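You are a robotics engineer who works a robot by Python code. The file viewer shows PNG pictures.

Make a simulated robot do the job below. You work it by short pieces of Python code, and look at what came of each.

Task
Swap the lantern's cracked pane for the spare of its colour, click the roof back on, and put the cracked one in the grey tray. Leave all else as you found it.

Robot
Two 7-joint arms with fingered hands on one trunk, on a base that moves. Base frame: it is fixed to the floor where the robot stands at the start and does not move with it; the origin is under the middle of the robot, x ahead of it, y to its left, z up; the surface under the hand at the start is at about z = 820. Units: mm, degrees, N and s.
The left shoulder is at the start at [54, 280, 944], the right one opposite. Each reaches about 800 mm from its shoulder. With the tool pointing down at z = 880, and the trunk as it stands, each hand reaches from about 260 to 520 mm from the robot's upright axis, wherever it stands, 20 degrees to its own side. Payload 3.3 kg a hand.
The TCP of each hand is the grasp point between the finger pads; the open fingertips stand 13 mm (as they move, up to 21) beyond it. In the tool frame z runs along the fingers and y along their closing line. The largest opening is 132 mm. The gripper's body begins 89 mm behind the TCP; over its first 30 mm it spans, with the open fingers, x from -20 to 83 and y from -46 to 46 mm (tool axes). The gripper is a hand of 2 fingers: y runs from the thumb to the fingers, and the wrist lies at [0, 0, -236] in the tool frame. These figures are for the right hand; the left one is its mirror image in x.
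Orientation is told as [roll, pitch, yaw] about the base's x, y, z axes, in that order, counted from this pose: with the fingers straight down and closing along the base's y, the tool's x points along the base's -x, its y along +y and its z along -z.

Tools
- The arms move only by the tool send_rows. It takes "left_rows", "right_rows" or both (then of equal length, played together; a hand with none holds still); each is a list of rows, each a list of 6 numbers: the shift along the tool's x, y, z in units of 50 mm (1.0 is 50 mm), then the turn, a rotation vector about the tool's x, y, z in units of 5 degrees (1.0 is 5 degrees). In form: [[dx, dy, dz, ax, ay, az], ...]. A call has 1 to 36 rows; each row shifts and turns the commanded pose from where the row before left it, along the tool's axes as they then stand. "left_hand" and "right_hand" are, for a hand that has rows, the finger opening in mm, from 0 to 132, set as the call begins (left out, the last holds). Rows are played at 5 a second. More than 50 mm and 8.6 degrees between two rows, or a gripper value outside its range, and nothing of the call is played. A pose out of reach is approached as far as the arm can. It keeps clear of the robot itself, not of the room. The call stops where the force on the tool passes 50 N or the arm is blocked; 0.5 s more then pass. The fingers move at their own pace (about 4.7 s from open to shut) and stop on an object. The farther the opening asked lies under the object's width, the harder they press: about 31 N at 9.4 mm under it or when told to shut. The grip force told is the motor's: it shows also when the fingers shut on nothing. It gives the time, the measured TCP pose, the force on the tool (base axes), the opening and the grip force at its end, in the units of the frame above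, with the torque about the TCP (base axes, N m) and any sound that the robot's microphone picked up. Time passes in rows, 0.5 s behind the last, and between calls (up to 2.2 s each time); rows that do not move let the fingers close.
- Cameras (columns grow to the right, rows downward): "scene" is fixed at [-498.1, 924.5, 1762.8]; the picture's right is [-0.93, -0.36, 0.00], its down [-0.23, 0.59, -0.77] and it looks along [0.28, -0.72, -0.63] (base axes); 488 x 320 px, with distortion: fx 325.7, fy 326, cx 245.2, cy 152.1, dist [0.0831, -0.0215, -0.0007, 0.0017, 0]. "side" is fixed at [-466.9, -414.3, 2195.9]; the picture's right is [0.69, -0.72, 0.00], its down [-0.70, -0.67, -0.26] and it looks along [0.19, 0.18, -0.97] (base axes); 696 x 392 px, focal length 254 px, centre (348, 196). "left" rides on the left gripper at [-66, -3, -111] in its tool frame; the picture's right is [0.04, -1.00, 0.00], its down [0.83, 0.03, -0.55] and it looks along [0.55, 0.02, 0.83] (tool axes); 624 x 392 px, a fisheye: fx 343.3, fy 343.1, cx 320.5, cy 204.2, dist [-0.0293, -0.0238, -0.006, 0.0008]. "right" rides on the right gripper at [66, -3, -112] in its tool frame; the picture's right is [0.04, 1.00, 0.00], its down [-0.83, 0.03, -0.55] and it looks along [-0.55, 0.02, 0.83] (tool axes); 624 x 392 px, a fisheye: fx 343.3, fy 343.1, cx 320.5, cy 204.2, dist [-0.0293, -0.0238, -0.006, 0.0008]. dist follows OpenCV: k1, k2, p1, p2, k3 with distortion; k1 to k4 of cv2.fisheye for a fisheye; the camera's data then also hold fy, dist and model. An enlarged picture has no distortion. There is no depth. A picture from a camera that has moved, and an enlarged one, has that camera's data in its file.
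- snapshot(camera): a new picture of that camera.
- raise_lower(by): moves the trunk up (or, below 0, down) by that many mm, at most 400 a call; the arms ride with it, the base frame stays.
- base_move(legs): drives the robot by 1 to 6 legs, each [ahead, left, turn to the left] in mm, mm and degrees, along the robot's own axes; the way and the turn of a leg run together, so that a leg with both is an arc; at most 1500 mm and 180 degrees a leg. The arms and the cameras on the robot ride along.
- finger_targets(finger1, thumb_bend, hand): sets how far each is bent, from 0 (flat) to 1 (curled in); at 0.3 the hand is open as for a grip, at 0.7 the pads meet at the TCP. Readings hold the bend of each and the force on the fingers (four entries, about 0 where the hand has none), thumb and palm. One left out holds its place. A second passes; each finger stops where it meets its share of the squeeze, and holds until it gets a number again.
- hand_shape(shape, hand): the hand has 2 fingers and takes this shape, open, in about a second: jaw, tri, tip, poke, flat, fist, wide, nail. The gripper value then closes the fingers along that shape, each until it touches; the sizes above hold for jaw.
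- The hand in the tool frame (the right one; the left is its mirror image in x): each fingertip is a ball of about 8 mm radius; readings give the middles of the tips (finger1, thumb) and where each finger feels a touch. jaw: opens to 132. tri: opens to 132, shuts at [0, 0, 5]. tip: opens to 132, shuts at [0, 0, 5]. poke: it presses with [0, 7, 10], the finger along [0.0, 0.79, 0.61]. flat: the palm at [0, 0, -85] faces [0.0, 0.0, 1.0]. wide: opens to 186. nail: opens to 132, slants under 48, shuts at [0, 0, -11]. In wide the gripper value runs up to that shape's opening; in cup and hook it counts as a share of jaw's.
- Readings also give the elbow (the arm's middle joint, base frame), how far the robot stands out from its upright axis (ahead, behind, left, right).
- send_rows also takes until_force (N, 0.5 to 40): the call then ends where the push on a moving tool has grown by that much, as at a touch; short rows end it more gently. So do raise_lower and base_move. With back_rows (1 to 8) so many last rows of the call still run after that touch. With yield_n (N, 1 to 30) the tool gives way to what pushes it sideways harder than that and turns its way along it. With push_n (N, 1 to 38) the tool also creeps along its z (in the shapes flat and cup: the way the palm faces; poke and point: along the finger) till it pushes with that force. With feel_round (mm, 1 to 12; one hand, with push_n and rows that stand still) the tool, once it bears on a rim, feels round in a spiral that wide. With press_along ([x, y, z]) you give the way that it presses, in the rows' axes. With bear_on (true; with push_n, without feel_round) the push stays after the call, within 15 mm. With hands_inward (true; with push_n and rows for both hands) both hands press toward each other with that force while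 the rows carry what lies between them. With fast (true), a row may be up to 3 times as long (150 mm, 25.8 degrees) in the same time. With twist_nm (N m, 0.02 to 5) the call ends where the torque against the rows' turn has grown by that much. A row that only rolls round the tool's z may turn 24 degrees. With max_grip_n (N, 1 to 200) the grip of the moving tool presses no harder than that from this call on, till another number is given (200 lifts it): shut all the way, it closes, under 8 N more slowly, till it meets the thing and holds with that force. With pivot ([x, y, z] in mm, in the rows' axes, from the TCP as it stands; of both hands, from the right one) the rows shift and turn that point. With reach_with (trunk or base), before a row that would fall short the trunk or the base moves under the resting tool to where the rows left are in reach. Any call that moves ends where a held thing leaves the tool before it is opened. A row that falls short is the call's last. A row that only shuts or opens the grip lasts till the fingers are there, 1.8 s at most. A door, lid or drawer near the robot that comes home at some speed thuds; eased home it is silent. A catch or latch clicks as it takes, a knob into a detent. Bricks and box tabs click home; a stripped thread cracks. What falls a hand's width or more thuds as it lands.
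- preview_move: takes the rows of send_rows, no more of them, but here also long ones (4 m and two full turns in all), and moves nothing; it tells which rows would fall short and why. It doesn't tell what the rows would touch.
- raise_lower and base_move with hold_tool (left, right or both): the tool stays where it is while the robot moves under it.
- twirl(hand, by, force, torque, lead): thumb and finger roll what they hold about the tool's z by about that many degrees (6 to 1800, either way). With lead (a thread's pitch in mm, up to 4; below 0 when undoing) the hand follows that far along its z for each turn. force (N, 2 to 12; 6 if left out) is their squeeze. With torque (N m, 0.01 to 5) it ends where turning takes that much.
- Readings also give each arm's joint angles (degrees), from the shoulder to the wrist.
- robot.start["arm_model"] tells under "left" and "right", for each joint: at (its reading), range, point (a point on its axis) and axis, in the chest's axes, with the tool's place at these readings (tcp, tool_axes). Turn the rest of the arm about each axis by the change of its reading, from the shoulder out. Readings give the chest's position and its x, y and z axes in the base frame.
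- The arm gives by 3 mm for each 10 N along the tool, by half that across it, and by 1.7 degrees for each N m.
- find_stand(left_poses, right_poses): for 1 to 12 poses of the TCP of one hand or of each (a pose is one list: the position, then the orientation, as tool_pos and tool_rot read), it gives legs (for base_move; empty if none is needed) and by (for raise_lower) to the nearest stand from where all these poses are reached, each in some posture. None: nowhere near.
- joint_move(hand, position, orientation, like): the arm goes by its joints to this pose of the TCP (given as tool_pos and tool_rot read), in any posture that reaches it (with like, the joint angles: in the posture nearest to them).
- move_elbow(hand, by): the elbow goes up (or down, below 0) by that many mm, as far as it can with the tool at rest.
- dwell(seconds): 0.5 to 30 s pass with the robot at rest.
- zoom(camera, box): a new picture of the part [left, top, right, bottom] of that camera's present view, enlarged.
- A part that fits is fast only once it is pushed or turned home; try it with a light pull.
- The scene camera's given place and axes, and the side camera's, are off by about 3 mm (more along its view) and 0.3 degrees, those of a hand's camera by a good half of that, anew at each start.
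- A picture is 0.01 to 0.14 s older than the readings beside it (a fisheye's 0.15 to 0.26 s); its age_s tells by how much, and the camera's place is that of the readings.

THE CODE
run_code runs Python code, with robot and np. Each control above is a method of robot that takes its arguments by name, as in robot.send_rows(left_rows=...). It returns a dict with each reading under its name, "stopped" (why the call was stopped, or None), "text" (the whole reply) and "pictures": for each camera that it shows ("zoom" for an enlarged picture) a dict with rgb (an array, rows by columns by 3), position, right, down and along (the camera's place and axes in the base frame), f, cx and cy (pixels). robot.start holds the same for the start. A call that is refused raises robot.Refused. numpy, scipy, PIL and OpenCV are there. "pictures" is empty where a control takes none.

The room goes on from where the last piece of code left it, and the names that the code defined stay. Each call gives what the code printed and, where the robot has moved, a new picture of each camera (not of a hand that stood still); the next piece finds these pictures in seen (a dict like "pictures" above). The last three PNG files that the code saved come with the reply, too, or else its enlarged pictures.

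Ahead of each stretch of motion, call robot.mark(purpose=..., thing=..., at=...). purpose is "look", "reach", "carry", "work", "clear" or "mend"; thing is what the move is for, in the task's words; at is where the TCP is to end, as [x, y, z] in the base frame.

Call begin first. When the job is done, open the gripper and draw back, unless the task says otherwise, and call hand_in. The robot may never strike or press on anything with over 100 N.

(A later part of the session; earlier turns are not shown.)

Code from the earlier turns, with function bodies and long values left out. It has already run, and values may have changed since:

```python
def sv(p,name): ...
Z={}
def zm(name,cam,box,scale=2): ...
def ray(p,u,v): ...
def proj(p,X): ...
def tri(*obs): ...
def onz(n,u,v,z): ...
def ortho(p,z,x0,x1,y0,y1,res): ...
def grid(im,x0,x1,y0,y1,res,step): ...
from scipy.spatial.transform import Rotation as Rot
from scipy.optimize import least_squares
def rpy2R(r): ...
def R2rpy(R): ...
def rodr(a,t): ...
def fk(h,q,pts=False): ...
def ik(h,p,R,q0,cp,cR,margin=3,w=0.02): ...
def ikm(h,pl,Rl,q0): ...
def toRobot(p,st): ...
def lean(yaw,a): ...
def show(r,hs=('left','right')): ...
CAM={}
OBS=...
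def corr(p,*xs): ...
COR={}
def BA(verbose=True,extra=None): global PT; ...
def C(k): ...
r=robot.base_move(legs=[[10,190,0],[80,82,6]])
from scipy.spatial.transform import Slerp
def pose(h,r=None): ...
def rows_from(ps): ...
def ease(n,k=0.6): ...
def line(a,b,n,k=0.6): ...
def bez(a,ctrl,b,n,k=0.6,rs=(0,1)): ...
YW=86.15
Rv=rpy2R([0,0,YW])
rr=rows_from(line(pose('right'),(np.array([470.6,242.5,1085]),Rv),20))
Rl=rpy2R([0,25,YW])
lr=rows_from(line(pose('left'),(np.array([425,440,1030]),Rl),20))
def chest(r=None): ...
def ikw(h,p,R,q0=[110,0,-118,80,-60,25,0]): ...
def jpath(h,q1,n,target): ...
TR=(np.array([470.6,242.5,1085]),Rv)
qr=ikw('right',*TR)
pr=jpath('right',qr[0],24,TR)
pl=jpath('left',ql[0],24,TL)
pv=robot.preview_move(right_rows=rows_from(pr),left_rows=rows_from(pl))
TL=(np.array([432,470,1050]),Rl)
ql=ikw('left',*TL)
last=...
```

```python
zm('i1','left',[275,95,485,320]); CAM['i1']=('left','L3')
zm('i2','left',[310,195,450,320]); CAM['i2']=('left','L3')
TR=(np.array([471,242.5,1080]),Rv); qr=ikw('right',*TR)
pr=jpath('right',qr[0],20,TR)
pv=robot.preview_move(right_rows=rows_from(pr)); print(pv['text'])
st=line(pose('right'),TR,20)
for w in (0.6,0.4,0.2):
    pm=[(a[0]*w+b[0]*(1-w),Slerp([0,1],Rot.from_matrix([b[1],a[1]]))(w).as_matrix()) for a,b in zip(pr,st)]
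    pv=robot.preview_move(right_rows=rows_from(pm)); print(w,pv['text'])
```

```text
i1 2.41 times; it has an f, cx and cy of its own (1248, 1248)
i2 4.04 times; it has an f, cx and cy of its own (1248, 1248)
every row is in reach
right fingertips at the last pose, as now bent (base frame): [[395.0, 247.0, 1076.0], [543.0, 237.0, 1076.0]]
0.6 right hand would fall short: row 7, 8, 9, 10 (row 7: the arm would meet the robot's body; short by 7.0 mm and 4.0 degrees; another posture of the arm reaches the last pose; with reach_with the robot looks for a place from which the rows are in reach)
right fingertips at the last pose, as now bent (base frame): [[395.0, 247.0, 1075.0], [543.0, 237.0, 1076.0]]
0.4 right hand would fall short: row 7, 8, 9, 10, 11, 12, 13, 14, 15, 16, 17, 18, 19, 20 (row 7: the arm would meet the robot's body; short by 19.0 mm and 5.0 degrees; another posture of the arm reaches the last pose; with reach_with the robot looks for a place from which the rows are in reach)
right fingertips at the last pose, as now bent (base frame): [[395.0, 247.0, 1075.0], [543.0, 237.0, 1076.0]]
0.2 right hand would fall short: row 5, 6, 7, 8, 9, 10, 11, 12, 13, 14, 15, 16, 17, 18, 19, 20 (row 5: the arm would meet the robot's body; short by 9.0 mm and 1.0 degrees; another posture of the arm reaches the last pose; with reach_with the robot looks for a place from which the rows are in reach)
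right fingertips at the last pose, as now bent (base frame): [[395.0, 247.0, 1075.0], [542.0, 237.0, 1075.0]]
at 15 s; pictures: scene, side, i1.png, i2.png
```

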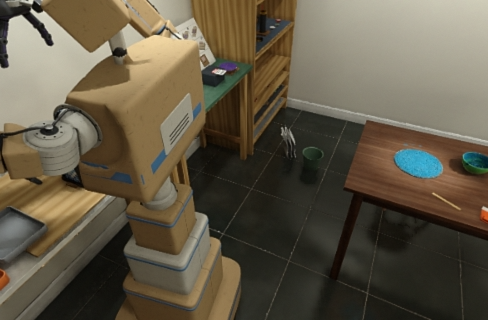

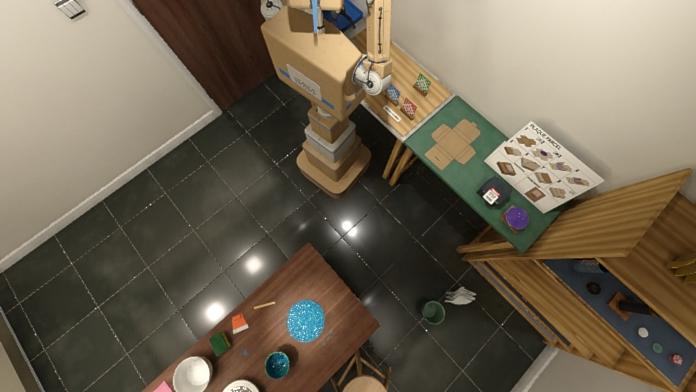

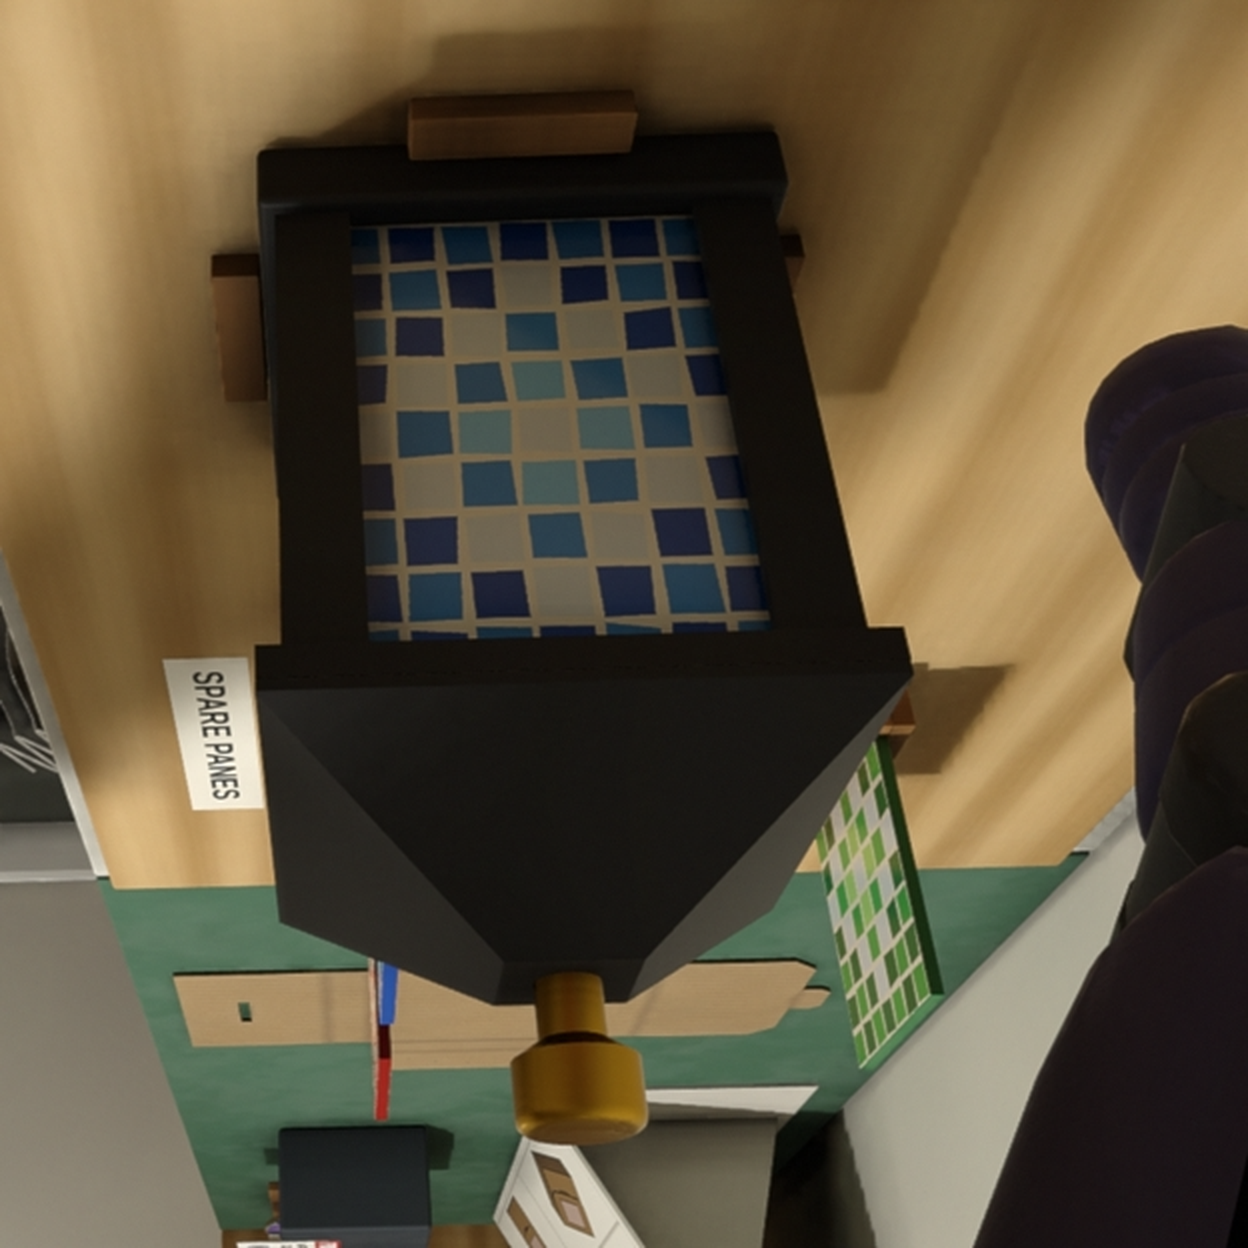

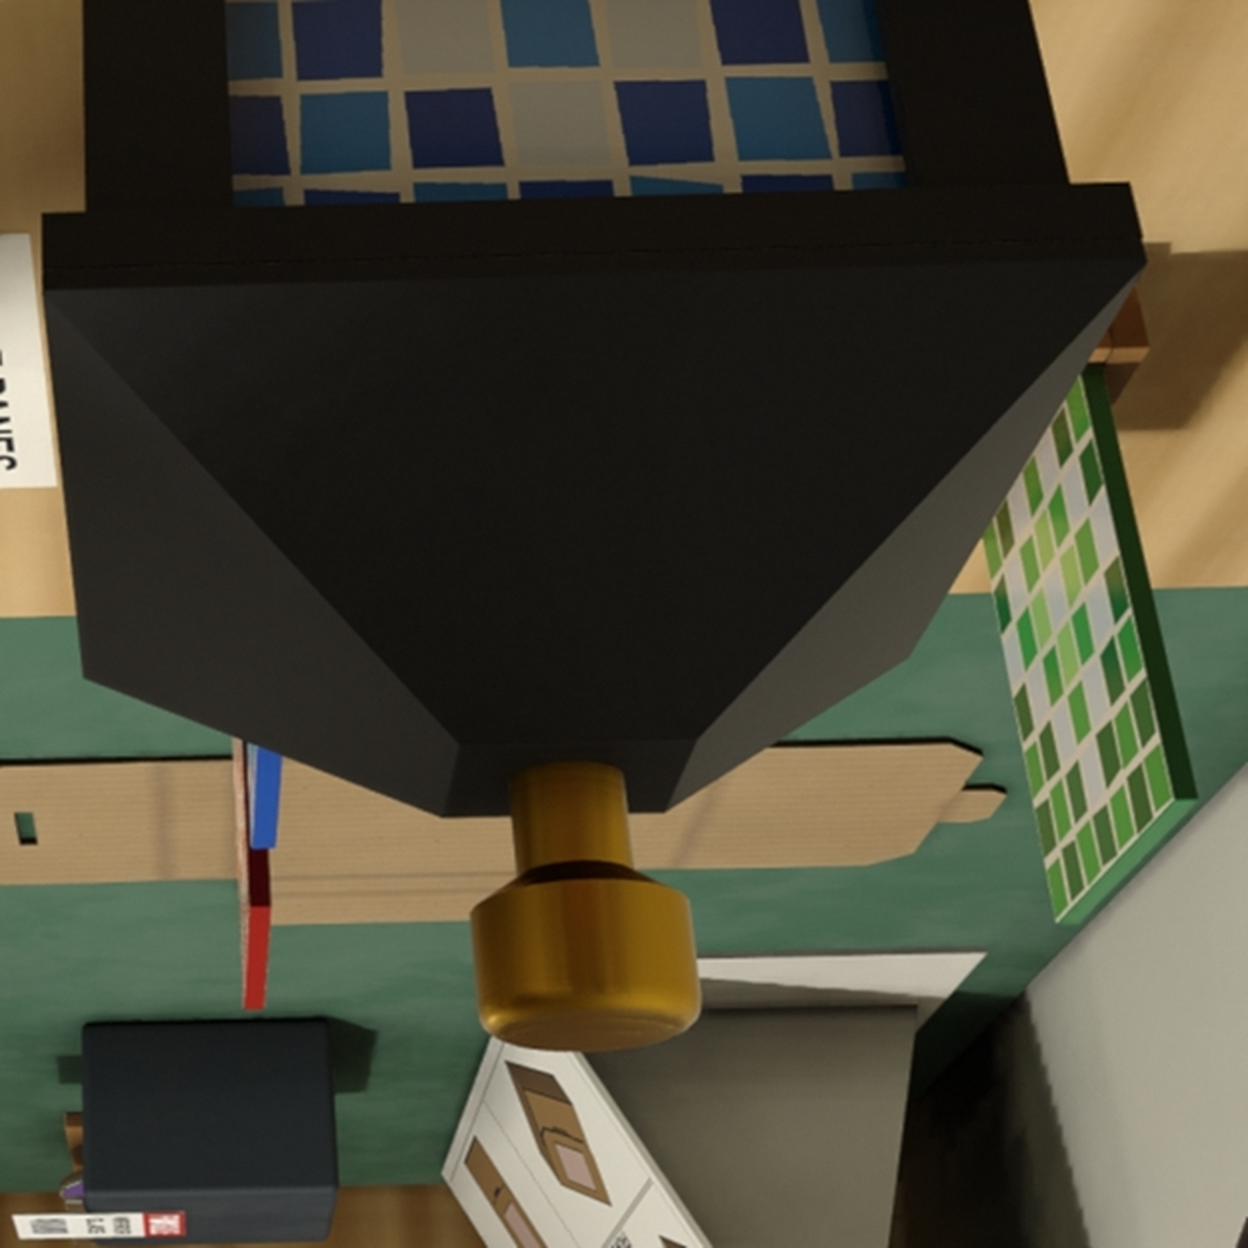

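```python
def fl(v): return [round(float(x),1) for x in v]
robot.mark(purpose='reach',thing="lantern's roof",at=[471,242.5,1036])
last=robot.send_rows(right_rows=rows_from(pr),right_hand=52); show(last)
zm('j1','right',[170,90,470,390]); CAM['j1']=('right','R3')
```

```text
Traceback (most recent call last):
  File "code23", line 4, in <module>
    last=robot.send_rows(right_rows=rows_from(pr),right_hand=52); show(last)
Refused: row 2 steps farther than a row can; nothing moved
at 15 s; pictures: scene, side
```

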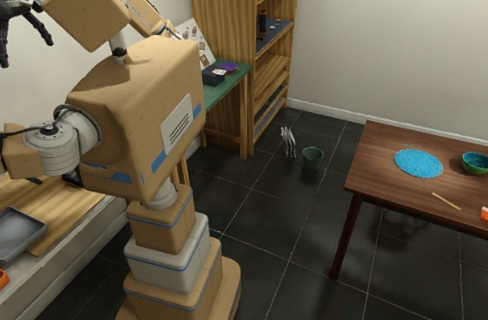

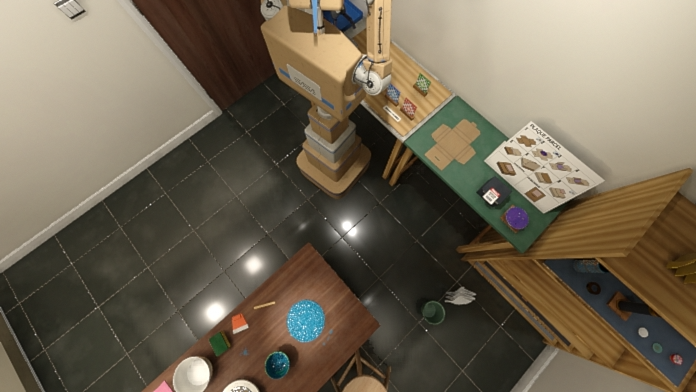

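```python
def resample(ps,n,k=0.5):
    d=[max(np.linalg.norm(b[0]-a[0])/35,np.degrees(Rot.from_matrix(a[1].T@b[1]).magnitude())/7)+1e-9 for a,b in zip(ps[:-1],ps[1:])]
    L=np.r_[0,np.cumsum(d)]; tot=L[-1]; L/=tot; sl=Slerp(L,Rot.from_matrix([p[1] for p in ps])); P=np.array([p[0] for p in ps])
    return [(np.array([np.interp(t,L,P[:,j]) for j in range(3)]),sl(t).as_matrix()) for t in np.clip(ease(n,k),0,1)]
def mx(rows):
    a=np.array(rows); return (np.linalg.norm(a[:,:3],axis=1).max()*50).round(1),(np.linalg.norm(a[:,3:],axis=1).max()*5).round(1)
fine=jpath('right',qr[0],100,TR)
pr=resample(fine,28,0.4); print(mx(rows_from(pr)))
for p in pr[::3]: print(p[0],R2rpy(p[1]))
pv=robot.preview_move(right_rows=rows_from(pr)); print(pv['text'])
if pv['text'].startswith('every') and mx(rows_from(pr))[1]<8.5:
    last=robot.send_rows(right_rows=rows_from(pr),right_hand=52); show(last)
    zm('j1','right',[170,90,470,390]); CAM['j1']=('right','R3')
```

```text
(np.float64(25.7), np.float64(12.6))
[ 334.3  349.5 1415. ] [ 0.1 -5.5  5.2]
[ 325.35  362.57 1399.75] [  2.28   3.61 -14.37]
[ 321.13  381.31 1382.86] [ -1.93  13.66 -40.54]
[ 327.74  402.91 1362.  ] [-13.95  18.29 -74.21]
[ 348.36  420.45 1331.84] [ -26.99   11.64 -110.94]
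[ 379.74  424.65 1288.17] [ -31.14   -3.21 -145.66]
[ 413.51  408.05 1232.66] [-23.63 -16.43 179.3 ]
[ 441.27  369.75 1174.09] [ -9.81 -19.42 143.64]
[ 459.32  316.48 1123.56] [ -0.35 -12.48 113.76]
[ 469.02  259.97 1088.2 ] [ 0.91 -2.8  91.93]
every row is in reach
right fingertips at the last pose, as now bent (base frame): [[395.0, 247.0, 1075.0], [543.0, 237.0, 1076.0]]
at 15 s; pictures: scene, side
```

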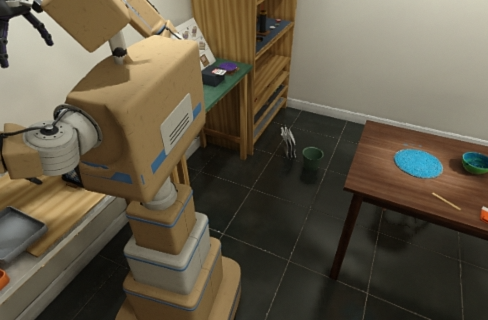

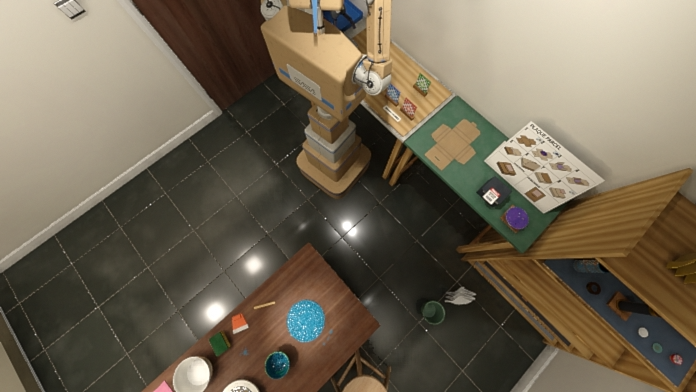

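```python
pr=resample(fine,36,0.08); print(mx(rows_from(pr)))
pv=robot.preview_move(right_rows=rows_from(pr)); print(pv['text'])
if pv['text'].startswith('every') and mx(rows_from(pr))[1]<8.58:
    last=robot.send_rows(right_rows=rows_from(pr),right_hand=52); show(last)
    zm('j1','right',[170,90,470,390]); CAM['j1']=('right','R3')
```

```text
(np.float64(22.0), np.float64(8.3))
every row is in reach
right fingertips at the last pose, as now bent (base frame): [[395.0, 247.0, 1075.0], [542.0, 237.0, 1076.0]]
stopped None t 23.5
left [431.5, 470.0, 1050.2] [0.2, 25.3, 86.3] F [0.3, -0.4, -0.3] T [-0.03, 0.05, -0.02] w 131.9 gf 0.1 q [105.5, 40.1, -111.8, 110.2, -52.1, 18.6, -25.2]
right [467.1, 242.7, 1082.5] [-0.1, -0.2, 86.3] F [0.3, 0.3, -0.1] T [-0.01, 0.0, -0.01] w 51.7 gf 0.0 q [123.0, -2.5, -122.8, 94.7, -53.1, 29.7, 16.6]
j1 1.68 times; it has an f, cx and cy of its own (1248, 1248)
at 24 s; pictures: scene, right, side, j1.png
```

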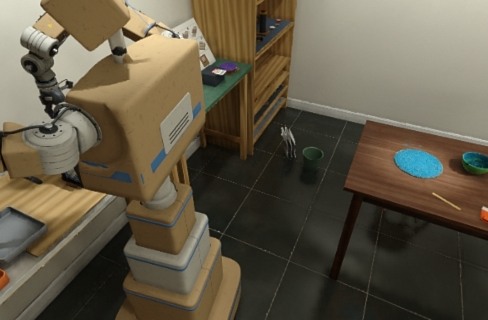

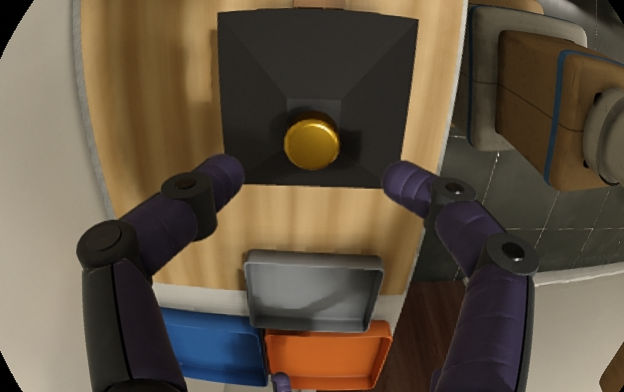

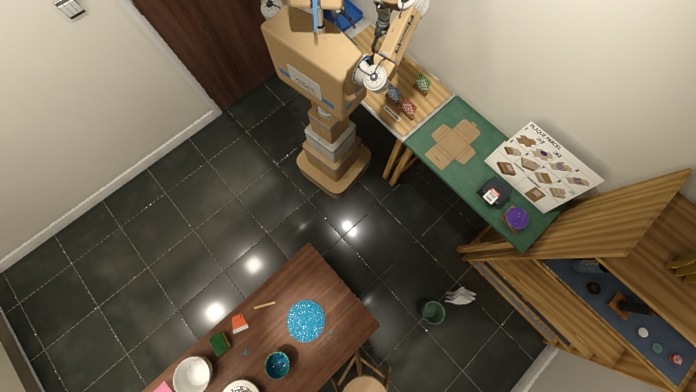

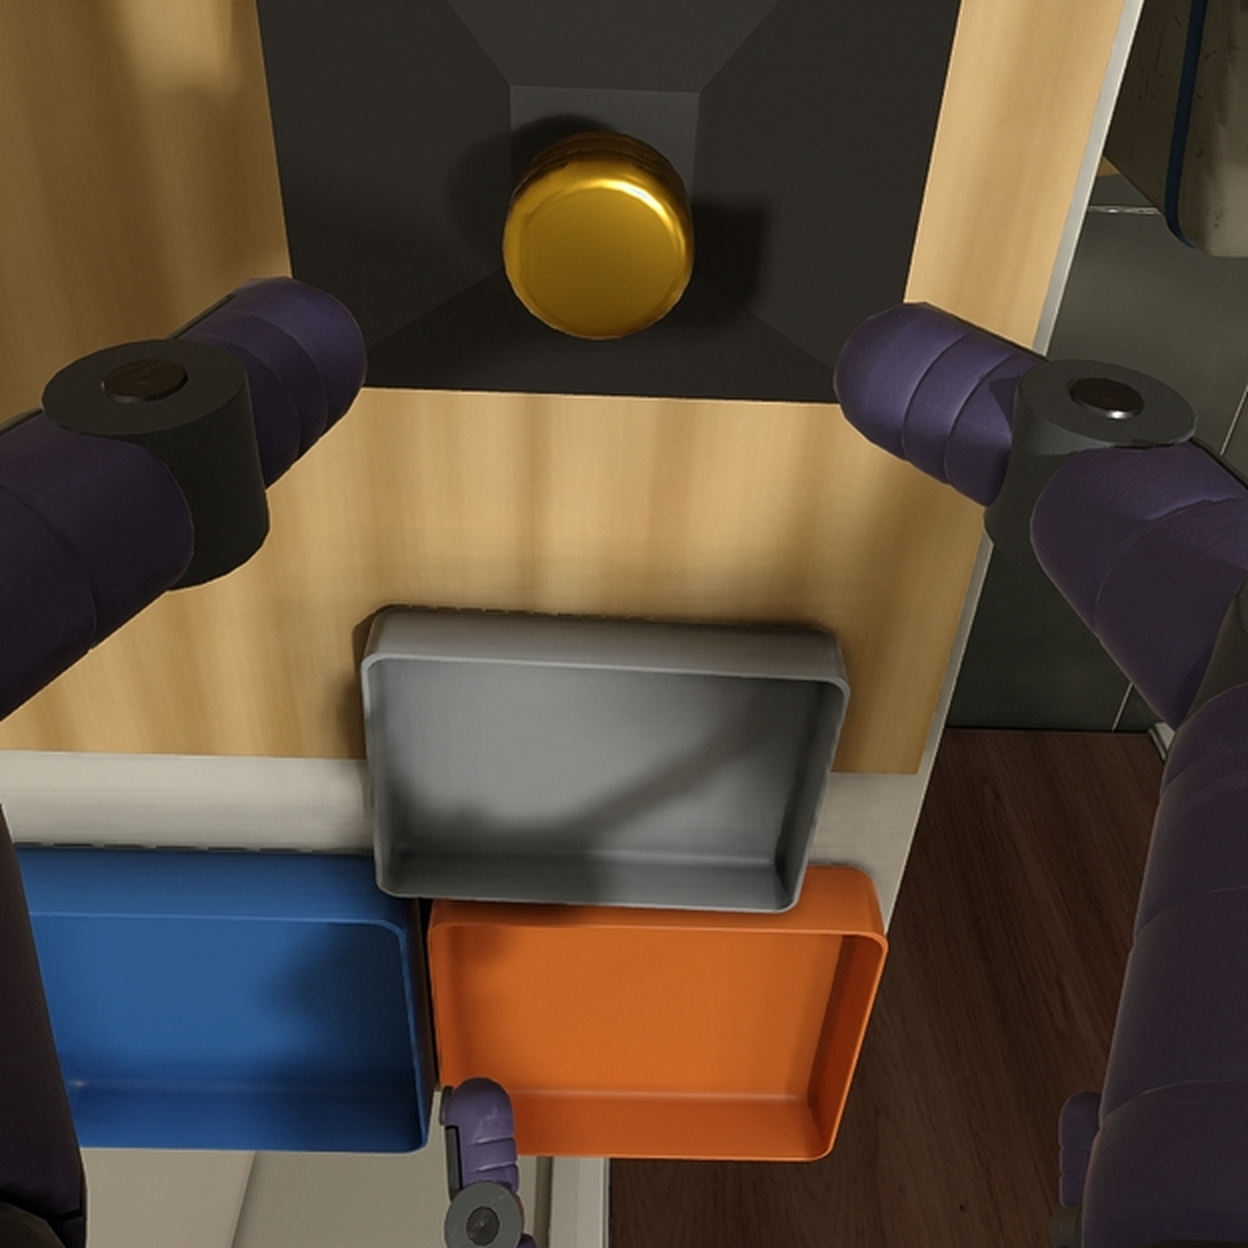

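```python
zm('j2','right',[205,0,430,200]); CAM['j2']=('right','R3')
print(last['right_fingertips'])
s=robot.snapshot(camera='left'); 
zm('j3','left',[300,250,450,392]); CAM['j3']=('left','L4')
```

```text
j2 2.27 times; it has an f, cx and cy of its own (1248, 1248)
[[0.0, 32.3, 4.8], [0.3, -35.3, 5.3]]
j3 3.44 times; it has an f, cx and cy of its own (1248, 1248)
at 24 s; pictures: j2.png, j3.png
```

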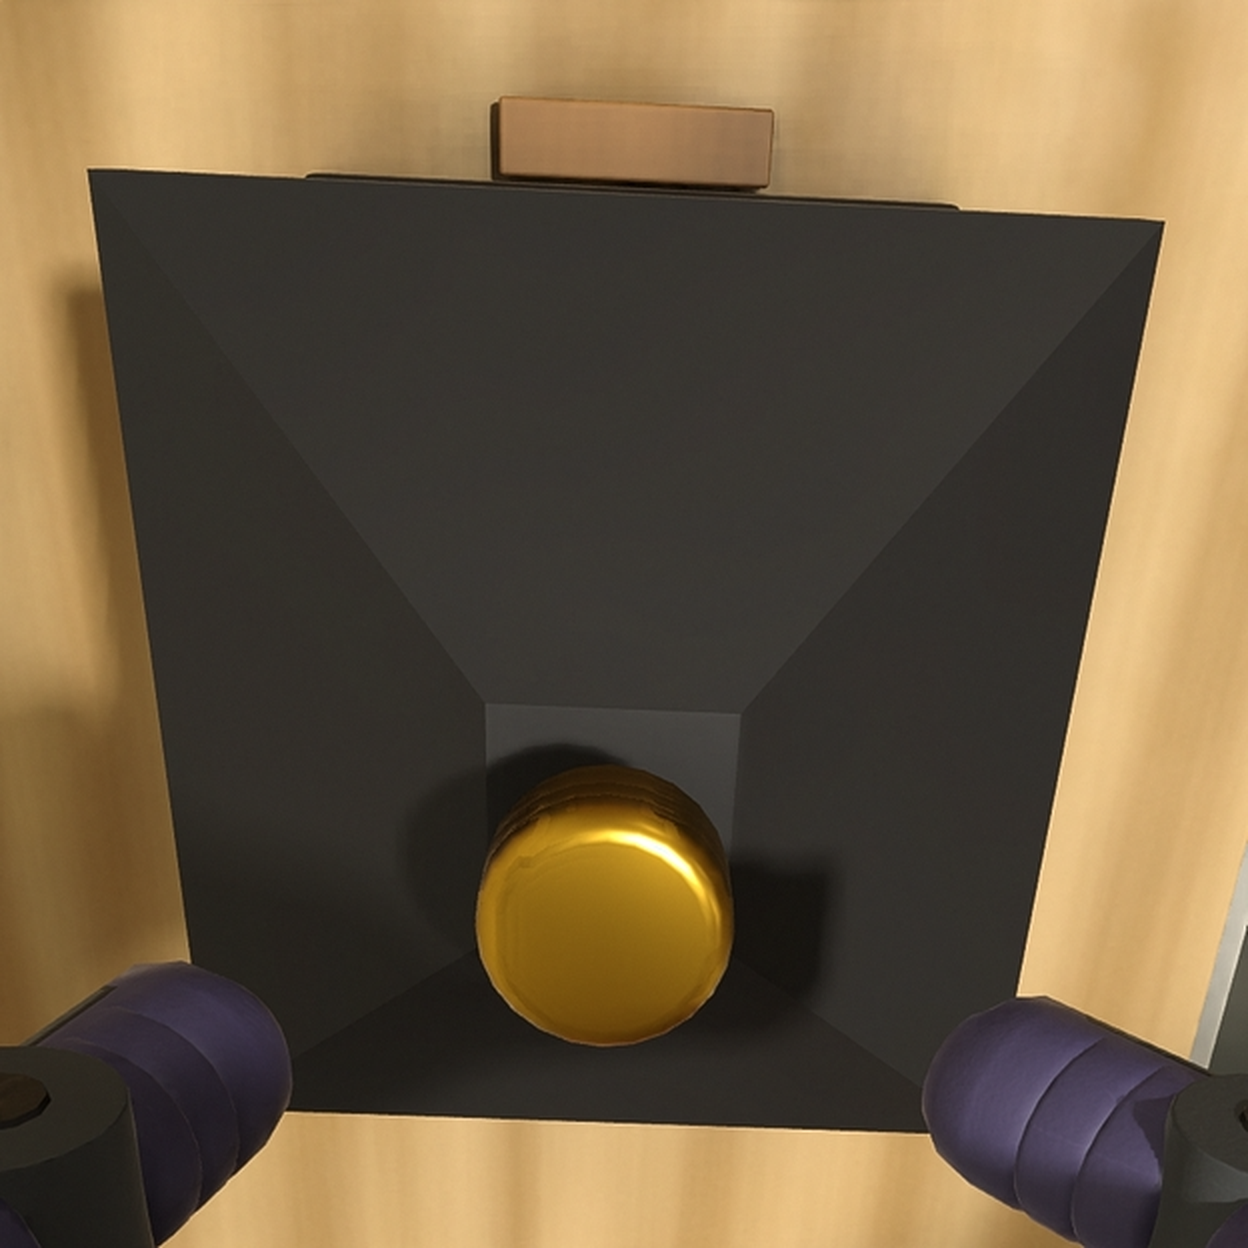

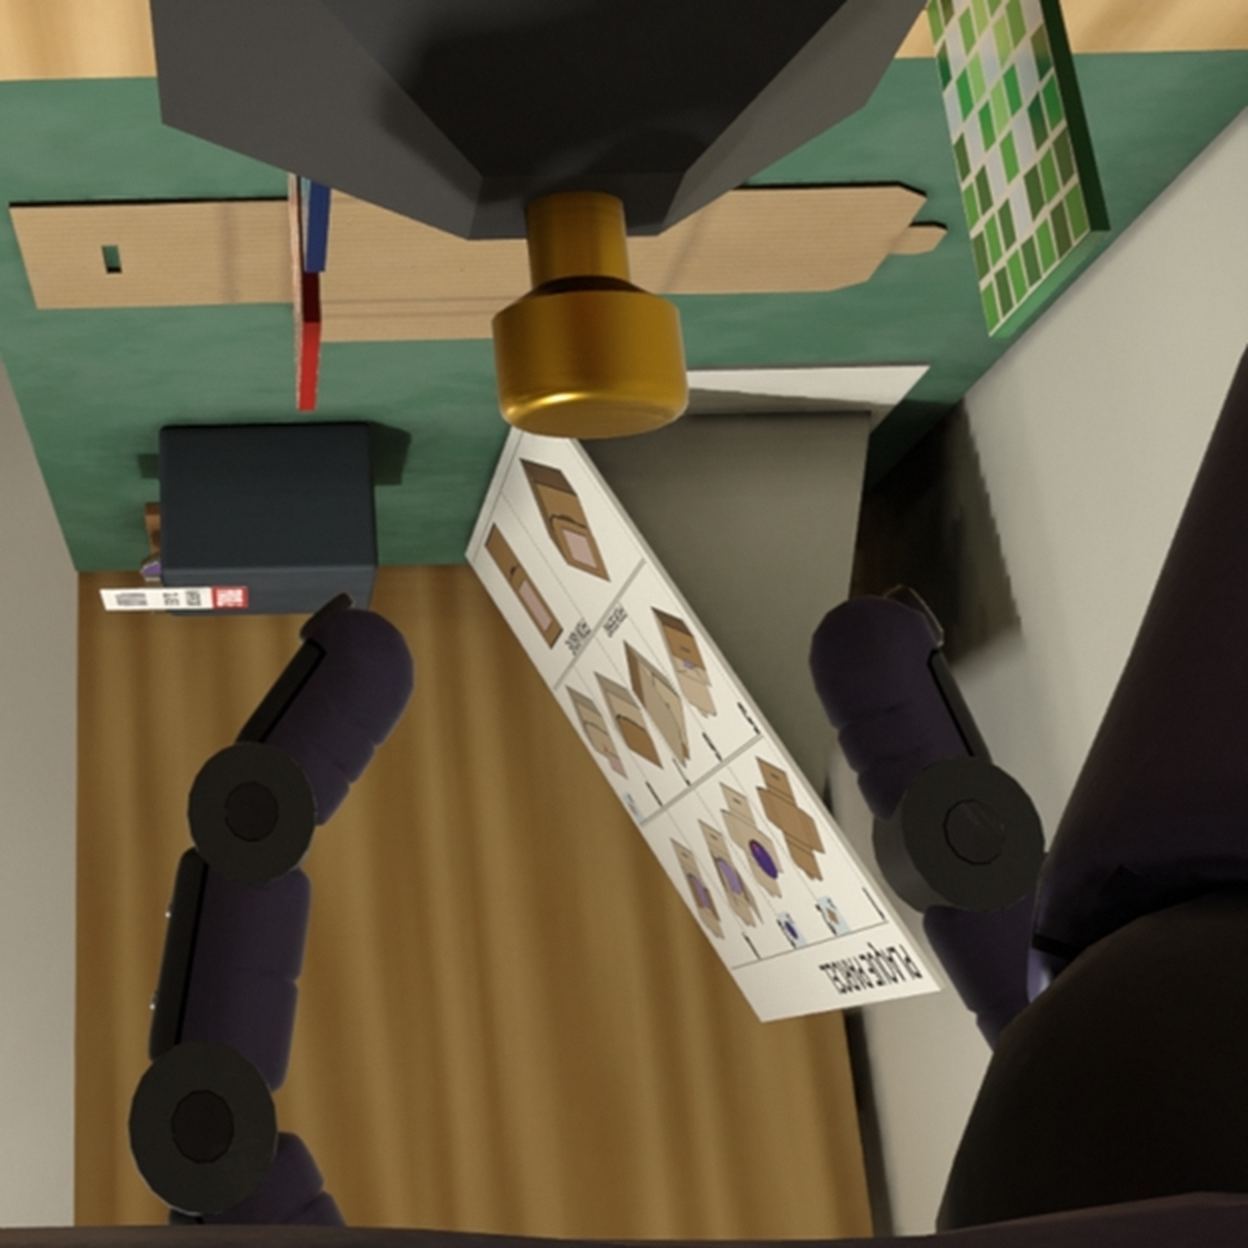

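```python
def BA(verbose=True,extra=None):
    global PT
    used=sorted({o[0] for v in OBS.values() for o in v})
    keys=['scene','side','left','right']+sorted({CAM[k][1] for k in used if CAM[k][1]})
    sig={'scene':[2,2,8,.2,.2,.2],'side':[2,2,8,.2,.2,.2],'left':[1.2,1.2,6,.12,.12,.12],'right':[1.2,1.2,6,.12,.12,.12]}
    S=np.array([sig.get(k,[.5,.5,.5,.08,.08,.08]) for k in keys]); names=list(OBS)
    x0=np.r_[np.zeros(S.size),np.concatenate([tri(*OBS[n])[0] for n in names])]
    byk={k:([i for i,n in enumerate(names) for o in OBS[n] if o[0]==k],np.array([o[1:] for n in names for o in OBS[n] if o[0]==k])) for k in used}
    def f(x,det=False):
        c=dict(zip(keys,x[:S.size].reshape(-1,6)*S)); PP=x[S.size:].reshape(-1,3); P=dict(zip(names,PP))
        Q={k:corr(Z[k],*[c[j] for j in CAM[k] if j]) for k in used}
        res=[x[:S.size]]+[((proj(Q[k],PP[byk[k][0]])-byk[k][1])/1.5).ravel() for k in used]
        if det:
            for n in names: print(n,P[n].round(1),[round(float(np.linalg.norm(proj(Q[k],P[n])[0]-[u,v])),1) for k,u,v in OBS[n]])
        if extra: res.append(extra(P))
        return np.concatenate(res)
    s=least_squares(f,x0,loss='soft_l1')
    COR.update(dict(zip(keys,s.x[:S.size].reshape(-1,6)*S))); PT=dict(zip(names,s.x[S.size:].reshape(-1,3)))
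    if verbose:
        f(s.x,True)
        for k in keys: print(k,COR[k])
OBS['roofFL']+=[('i2',45,291)]; OBS['roofFLb']+=[('i2',42,214)]; OBS['roofBL']+=[('i2',1147,259)]
OBS['roofFR']+=[('i2',83,676),('j2',1165,221)]; OBS['roofBR']+=[('i2',909,658),('j2',88,169)]
OBS['topFL']+=[('i2',459,744)]; OBS['topFR']+=[('i2',441,817),('j2',741,714)]
OBS['topBR']=[('i2',664,812),('j2',485,703)]
OBS['knob']=[o for o in OBS['knob'] if o[0]!='a2']+[('j2',603,934),('i2',591,1028)]
OBS['gTL']+=[('i2',1175,798)]; OBS['gTR']+=[('i2',1056,922)]
OBS['lab1']+=[('i1',247,657)];OBS['lab2']+=[('i1',163,659)];OBS['lab3']+=[('i1',192,810)];OBS['lab4']+=[('i1',263,808)]
BA()
# right fingertips in both cameras
p,R=pose('right'); tips=[p+R@np.array(t) for t in last['right_fingertips']]; print(tips)
print(proj(C('j2'),tips),proj(C('j3'),tips))
ins=[tips[0]-8*R[:,1],tips[1]+8*R[:,1]]
print(proj(C('j2'),ins),proj(C('j3'),ins))
print(np.mean([PT[k] for k in ['roofFL','roofFR','roofBL','roofBR']],0))
```

```text
roofFL [413.4 306.9 977.9] [1.4, 1.2, 3.1, 0.7, 4.8, 0.7]
roofFLb [413.1 306.9 968.1] [2.1, 2.4, 0.5, 0.7, 0.3]
roofFR [405.1 185.4 978. ] [1.6, 3.3, 1.3, 2.1, 2.3, 1.3, 1.0]
roofBR [526.5 177.3 978.3] [2.0, 0.7, 1.2, 1.7, 2.6, 0.4]
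roofBL [534.7 298.8 978.1] [1.1, 1.2, 1.3, 2.2, 0.6]
topFL [ 456.7  257.2 1015.4] [0.5, 0.0, 0.2]
topFR [ 454.8  229.1 1015.2] [0.7, 0.9, 0.5, 0.2]
knob [ 469.8  241.6 1044.9] [4.3, 4.5, 1.8, 0.5, 1.3]
gTL [604.3  25.8 954.7] [1.5, 2.0, 1.0, 0.7, 0.3]
gTR [598.2 -61.7 954.8] [2.2, 0.5, 0.6, 0.5, 0.8]
gHbR [589.8 -68.1 834.6] [4.0, 0.8, 1.2, 0.5]
gHbL [595.3  32.9 835.3] [0.7, 0.4, 0.9]
gHtR [589.1 -67.9 859.4] [1.7, 0.3, 0.5, 2.7]
gHtL [595.1  33.  859.8] [0.8, 0.2, 0.7, 0.7]
bTL [428.3 107.8 955.2] [3.4, 1.0, 0.7]
bTR [422.6  20.3 955.2] [0.4, 0.4, 0.5]
rTL [419.1 -21.6 955.9] [2.3, 0.9, 0.6]
lab1 [382.8  67.  834.1] [1.0, 0.6, 1.1, 0.5, 2.4, 1.3]
lab2 [353.   68.8 834.4] [0.0, 0.4, 0.5, 1.1, 0.4]
lab3 [344.4 -61.5 834.8] [0.6, 0.9, 0.7, 2.8, 1.2]
lab4 [374.1 -63.6 834.3] [0.8, 0.3, 0.8, 1.3, 0.5]
boardFL [343.4 591.1 833.3] [0.5, 1.6, 1.3, 2.0]
boardBR [ 731.5 -176.8  834.8] [1.0, 1.2, 0.5]
cleatFL [398.8 271.7 842.2] [3.6, 2.5, 2.3, 0.9, 1.5]
topBR [ 482.9  227.1 1015.3] [0.1, 0.1]
scene [ 0.5  -1.16 -7.44  0.06  0.1  -0.1 ]
side [ 0.19  0.77 -9.06 -0.02  0.1  -0.02]
left [ 1.17  0.35 -1.47  0.04 -0.02 -0.07]
right [ 1.21 -1.33  7.86 -0.03  0.05  0.12]
L0 [ 0.23  0.99 -0.91 -0.01 -0.01 -0.02]
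L2 [-0.09  0.    0.03  0.01 -0.06  0.01]
L3 [ 0.03 -0.62  0.65  0.02  0.07 -0.02]
R0 [ 0.09  0.56 -1.05 -0.03  0.01  0.02]
R1 [-0.04 -0.16 -0.34  0.1   0.    0.05]
R2 [ 0.5  -0.05  0.74 -0.06  0.06 -0.01]
R3 [-0.29 -0.44  0.5   0.   -0.04 -0.01]
[array([ 434.88,  244.8 , 1077.64]), array([ 502.32,  240.14, 1077.26])]
[[1021.87 1123.87]
 [ 195.32 1090.24]] [[360.79 689.82]
 [881.61 676.37]]
[[ 924.99 1120.67]
 [ 294.13 1093.52]] [[422.25 688.68]
 [819.63 677.52]]
[469.91 242.08 978.06]
at 24 s; pictures: none, as the robot has not moved
```

```python
def go(h,p,R=None,n=6,k=0.6,ctrl=None,pad=0,**kw):
    global last
    a=pose(h); b=(np.array(p,float),a[1] if R is None else R)
    ps=line(a,b,n,k) if ctrl is None else bez(a,ctrl,b,n,k)
    rows=rows_from(ps)+[[0]*6]*pad
    if 'hand' in kw: kw[h+'_hand']=kw.pop('hand')
    last=robot.send_rows(**{h+'_rows':rows},**kw); show(last,(h,)); 
    ex=[l for l in last['text'].split('\n') if not l.startswith(('left_','right_','time_s','trunk','robot x','stands','chest'))]
    if ex: print('  >>',ex)
    return last
def still(h,n,**kw):
    global last
    if 'hand' in kw: kw[h+'_hand']=kw.pop('hand')
    last=robot.send_rows(**{h+'_rows':[[0]*6]*n},**kw); show(last,(h,))
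    ex=[l for l in last['text'].split('\n') if not l.startswith(('left_','right_','time_s','trunk','robot x','stands','chest'))]
    if ex: print('  >>',ex)
    return last
robot.mark(purpose='reach',thing="lantern's roof",at=[469.3,242,1042.5])
go('right',[469.3,242.0,1042.5],Rv,n=5,hand=38)
still('right',1,hand=0)
print(last['text'])
zm('k1','left',[300,220,460,380]); CAM['k1']=('left','L4')
zm('k2','right',[190,10,440,260]); CAM['k2']=('right','R4')
```

```text
stopped None t 24.9
right [470.6, 240.3, 1040.8] [0.0, -0.2, 86.3] F [0.3, -0.1, -0.3] T [-0.01, -0.03, -0.02] w 36.3 gf 0.1 q [117.3, -3.3, -125.2, 93.7, -51.5, 24.5, 16.1]
  >> ["right joints allow a turn about the tool's z of: [170.0, -120.0]"]
stopped None t 26.7
right [470.3, 239.0, 1041.1] [0.0, -0.2, 86.3] F [1.5, -1.2, -0.6] T [-0.02, 0.02, 0.01] w 19.0 gf 31.1 q [117.3, -3.2, -125.2, 93.9, -51.5, 24.3, 16.2]
  >> ["right joints allow a turn about the tool's z of: [170.0, -120.0]"]
time_s: 26.7
left_tool_pos: [431.7, 470.0, 1050.2]
left_tool_rot: [0.2, 25.3, 86.3]
left_contact_force: [-0.9, -0.8, -0.4]
left_mean force: [-0.04, 0.1, -0.06]
left_wrist_torque: [0.02, 0.01, 0.0]
left_gripper_width: 131.9
left_finger_force: 0.0
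left_shape: jaw
left_bend: [0.3, 0.3]
left_finger forces: [0.0, 0.0, 0.0, 0.0, 0.0, 0.1]
left_fingertips: [[-0.3, 74.7, 5.1], [0.2, -74.3, 5.7]]
left_joint angles: [105.5, 40.2, -111.8, 110.3, -52.1, 18.6, -25.2]
left_elbow: [299.0, 744.8, 1379.1]
right_tool_pos: [470.3, 239.0, 1041.1]
right_tool_rot: [0.0, -0.2, 86.3]
right_contact_force: [1.5, -1.2, -0.6]
right_mean force: [0.18, -0.59, 0.12]
right_wrist_torque: [-0.02, 0.02, 0.01]
right_gripper_width: 19.0
right_finger_force: 31.1
right_shape: jaw
right_bend: [0.64, 0.65]
right_finger forces: [27.5, 0.0, 0.1, 0.0, 29.1, 0.0]
right_fingertips: [[0.1, 18.1, 4.3], [0.0, -16.0, 4.1]]
right_touch: [[-1.6, 13.1, 5.0], [-1.4, -10.9, 4.2]]
right_joint angles: [117.3, -3.2, -125.2, 93.9, -51.5, 24.3, 16.2]
right_elbow: [397.3, 63.2, 1441.8]
right joints allow a turn about the tool's z of: [170.0, -120.0]
trunk travel left (down, up): [-607.0, 153.0]
robot x, y, heading: [83.9, 278.2, 5.1]
stands out: [446.0, 292.0, 518.0, 340.0]
chest position: [93.7, 279.1, 1326.1]
chest axes: [[0.9957, 0.0921, -0.0086], [-0.0921, 0.9958, -0.0009], [0.0085, 0.0017, 1.0]]
k1 3.19 times; it has an f, cx and cy of its own (1248, 1248)
k2 2.05 times; it has an f, cx and cy of its own (1248, 1248)
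at 27 s; pictures: scene, right, side, k1.png, k2.png
```

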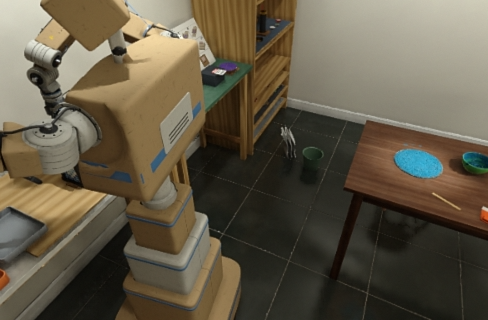

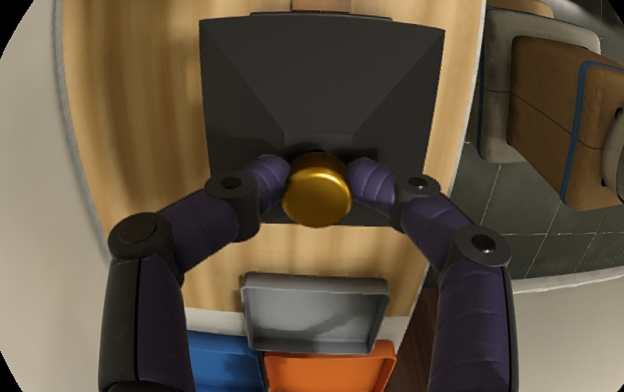

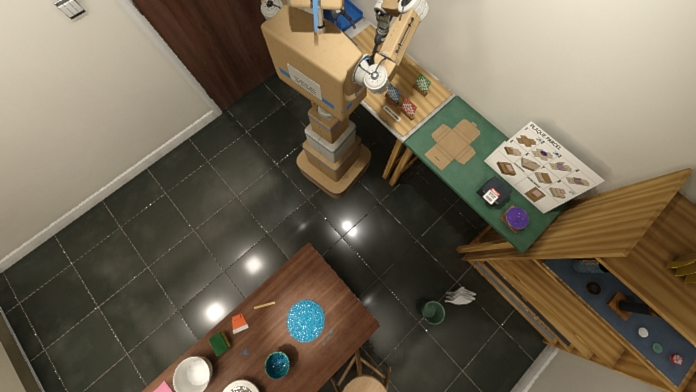

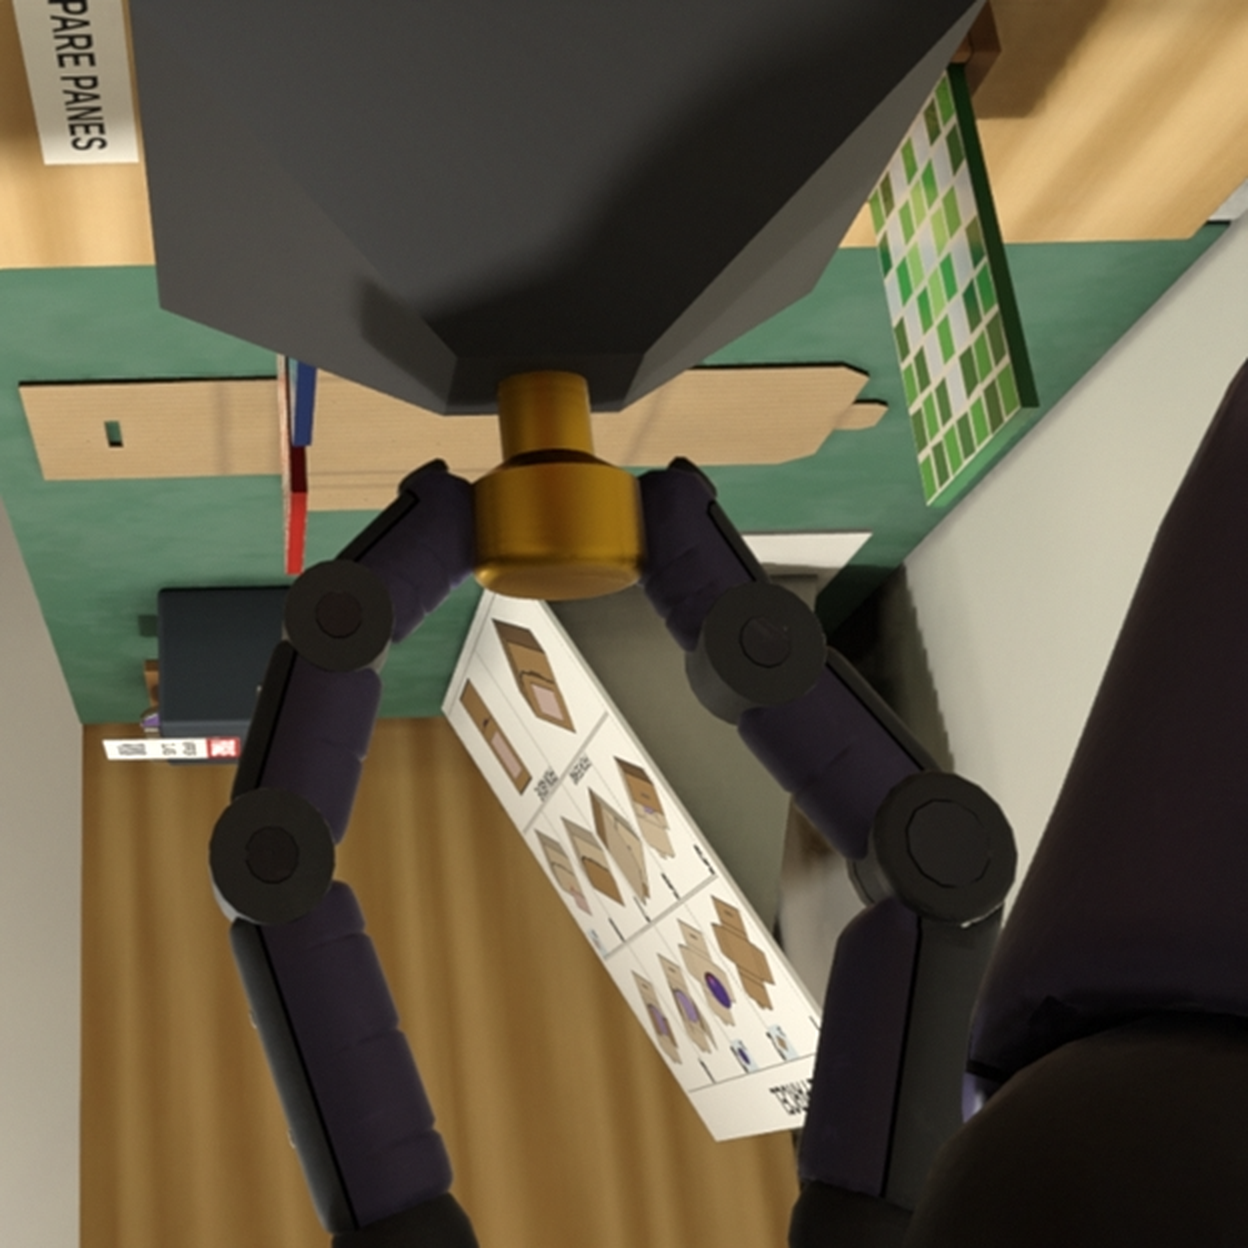

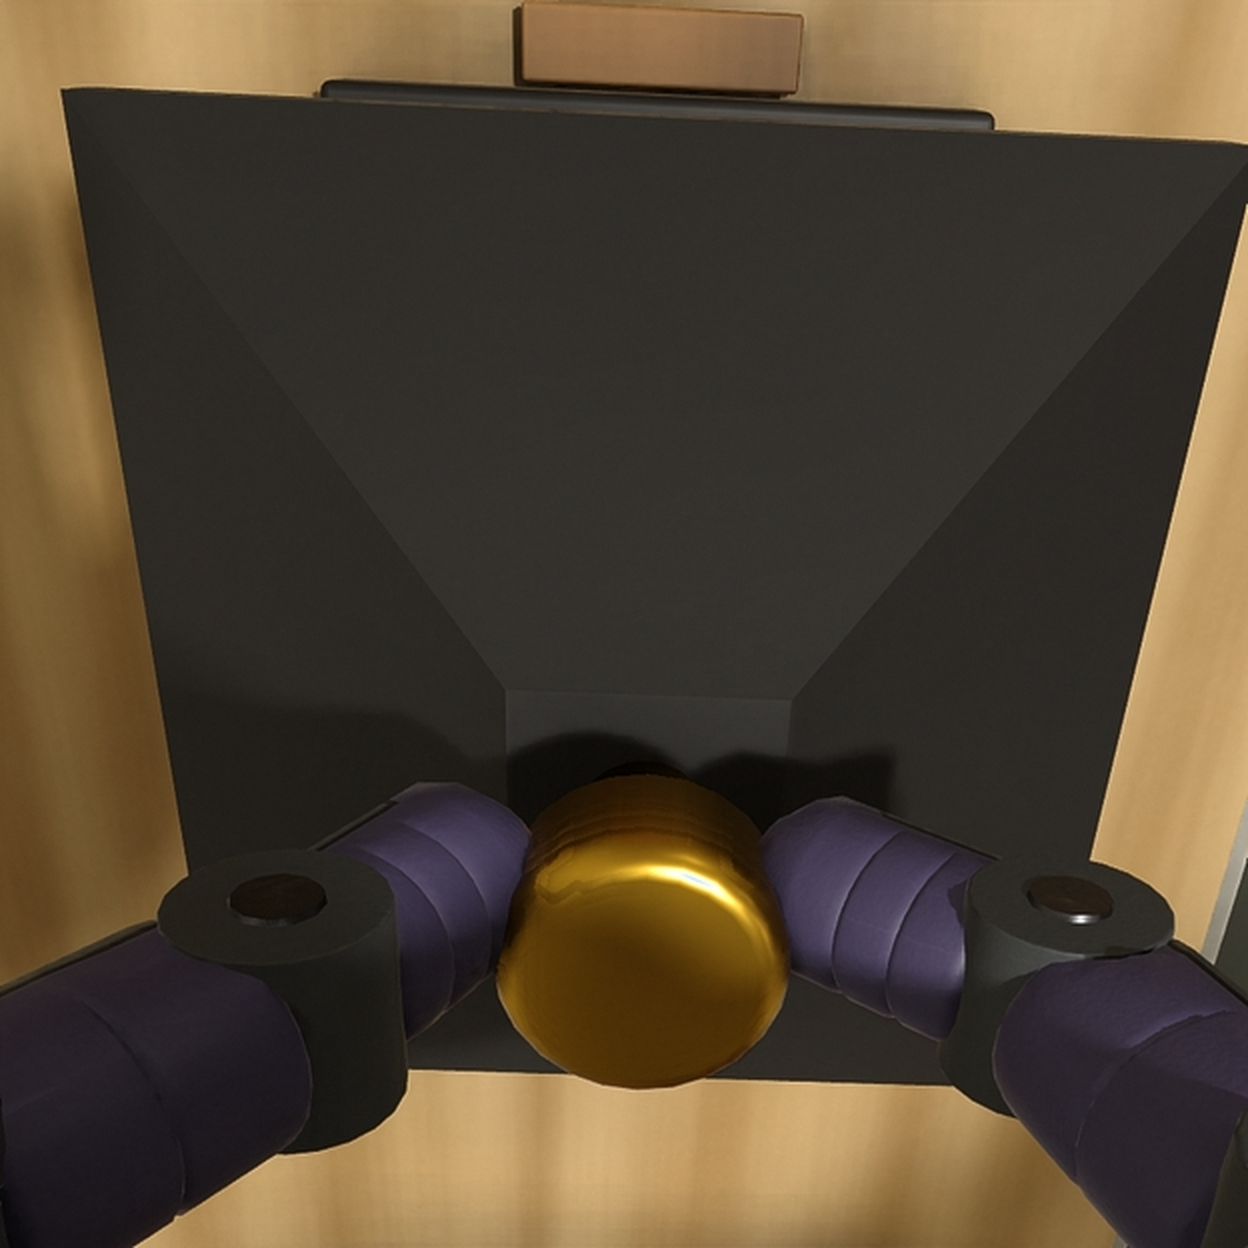

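```python
GRIP0=pose('right')
robot.mark(purpose='work',thing="lantern's roof",at=[470.3,239,1049])
last=robot.send_rows(right_rows=[[0,0,-2.7/50,0,0,0]]*3); print(last['text'])
zm('k3','left',[275,95,485,330]); CAM['k3']=('left','L4')
```

```text
time_s: 28.0
left_tool_pos: [431.5, 470.1, 1050.2]
left_tool_rot: [0.2, 25.3, 86.3]
left_contact_force: [0.5, 0.1, -0.4]
left_wrist_torque: [0.01, -0.01, -0.01]
left_gripper_width: 131.9
left_finger_force: 0.0
left_shape: jaw
left_bend: [0.3, 0.3]
left_finger forces: [0.1, 0.0, 0.0, 0.0, 0.0, 0.0]
left_fingertips: [[-0.3, 74.7, 5.1], [0.2, -74.3, 5.7]]
left_joint angles: [105.5, 40.1, -111.8, 110.2, -52.1, 18.6, -25.1]
left_elbow: [299.0, 744.8, 1379.1]
right_tool_pos: [469.1, 241.9, 1047.7]
right_tool_rot: [0.1, 0.0, 86.0]
right_contact_force: [0.3, 1.0, -2.0]
right_wrist_torque: [-0.04, 0.0, -0.01]
right_gripper_width: 18.8
right_finger_force: 31.1
right_shape: jaw
right_bend: [0.64, 0.65]
right_finger forces: [29.1, 0.0, 0.0, 0.0, 29.1, 0.1]
right_fingertips: [[0.1, 18.1, 4.3], [0.0, -16.0, 4.1]]
right_touch: [[-0.7, 14.0, 5.3], [-1.2, -11.4, 4.5]]
right_joint angles: [118.1, -3.4, -124.6, 93.4, -52.1, 25.6, 16.2]
right_elbow: [392.0, 62.6, 1447.7]
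right joints allow a turn about the tool's z of: [170.0, -120.0]
trunk travel left (down, up): [-607.0, 153.0]
robot x, y, heading: [83.9, 278.2, 5.1]
stands out: [446.0, 292.0, 518.0, 339.0]
chest position: [93.4, 279.5, 1326.1]
chest axes: [[0.9957, 0.0921, -0.0084], [-0.0921, 0.9957, -0.0012], [0.0083, 0.002, 1.0]]
heard: pop
k3 2.30 times; it has an f, cx and cy of its own (1248, 1248)
at 28 s; pictures: scene, right, side, k3.png
```

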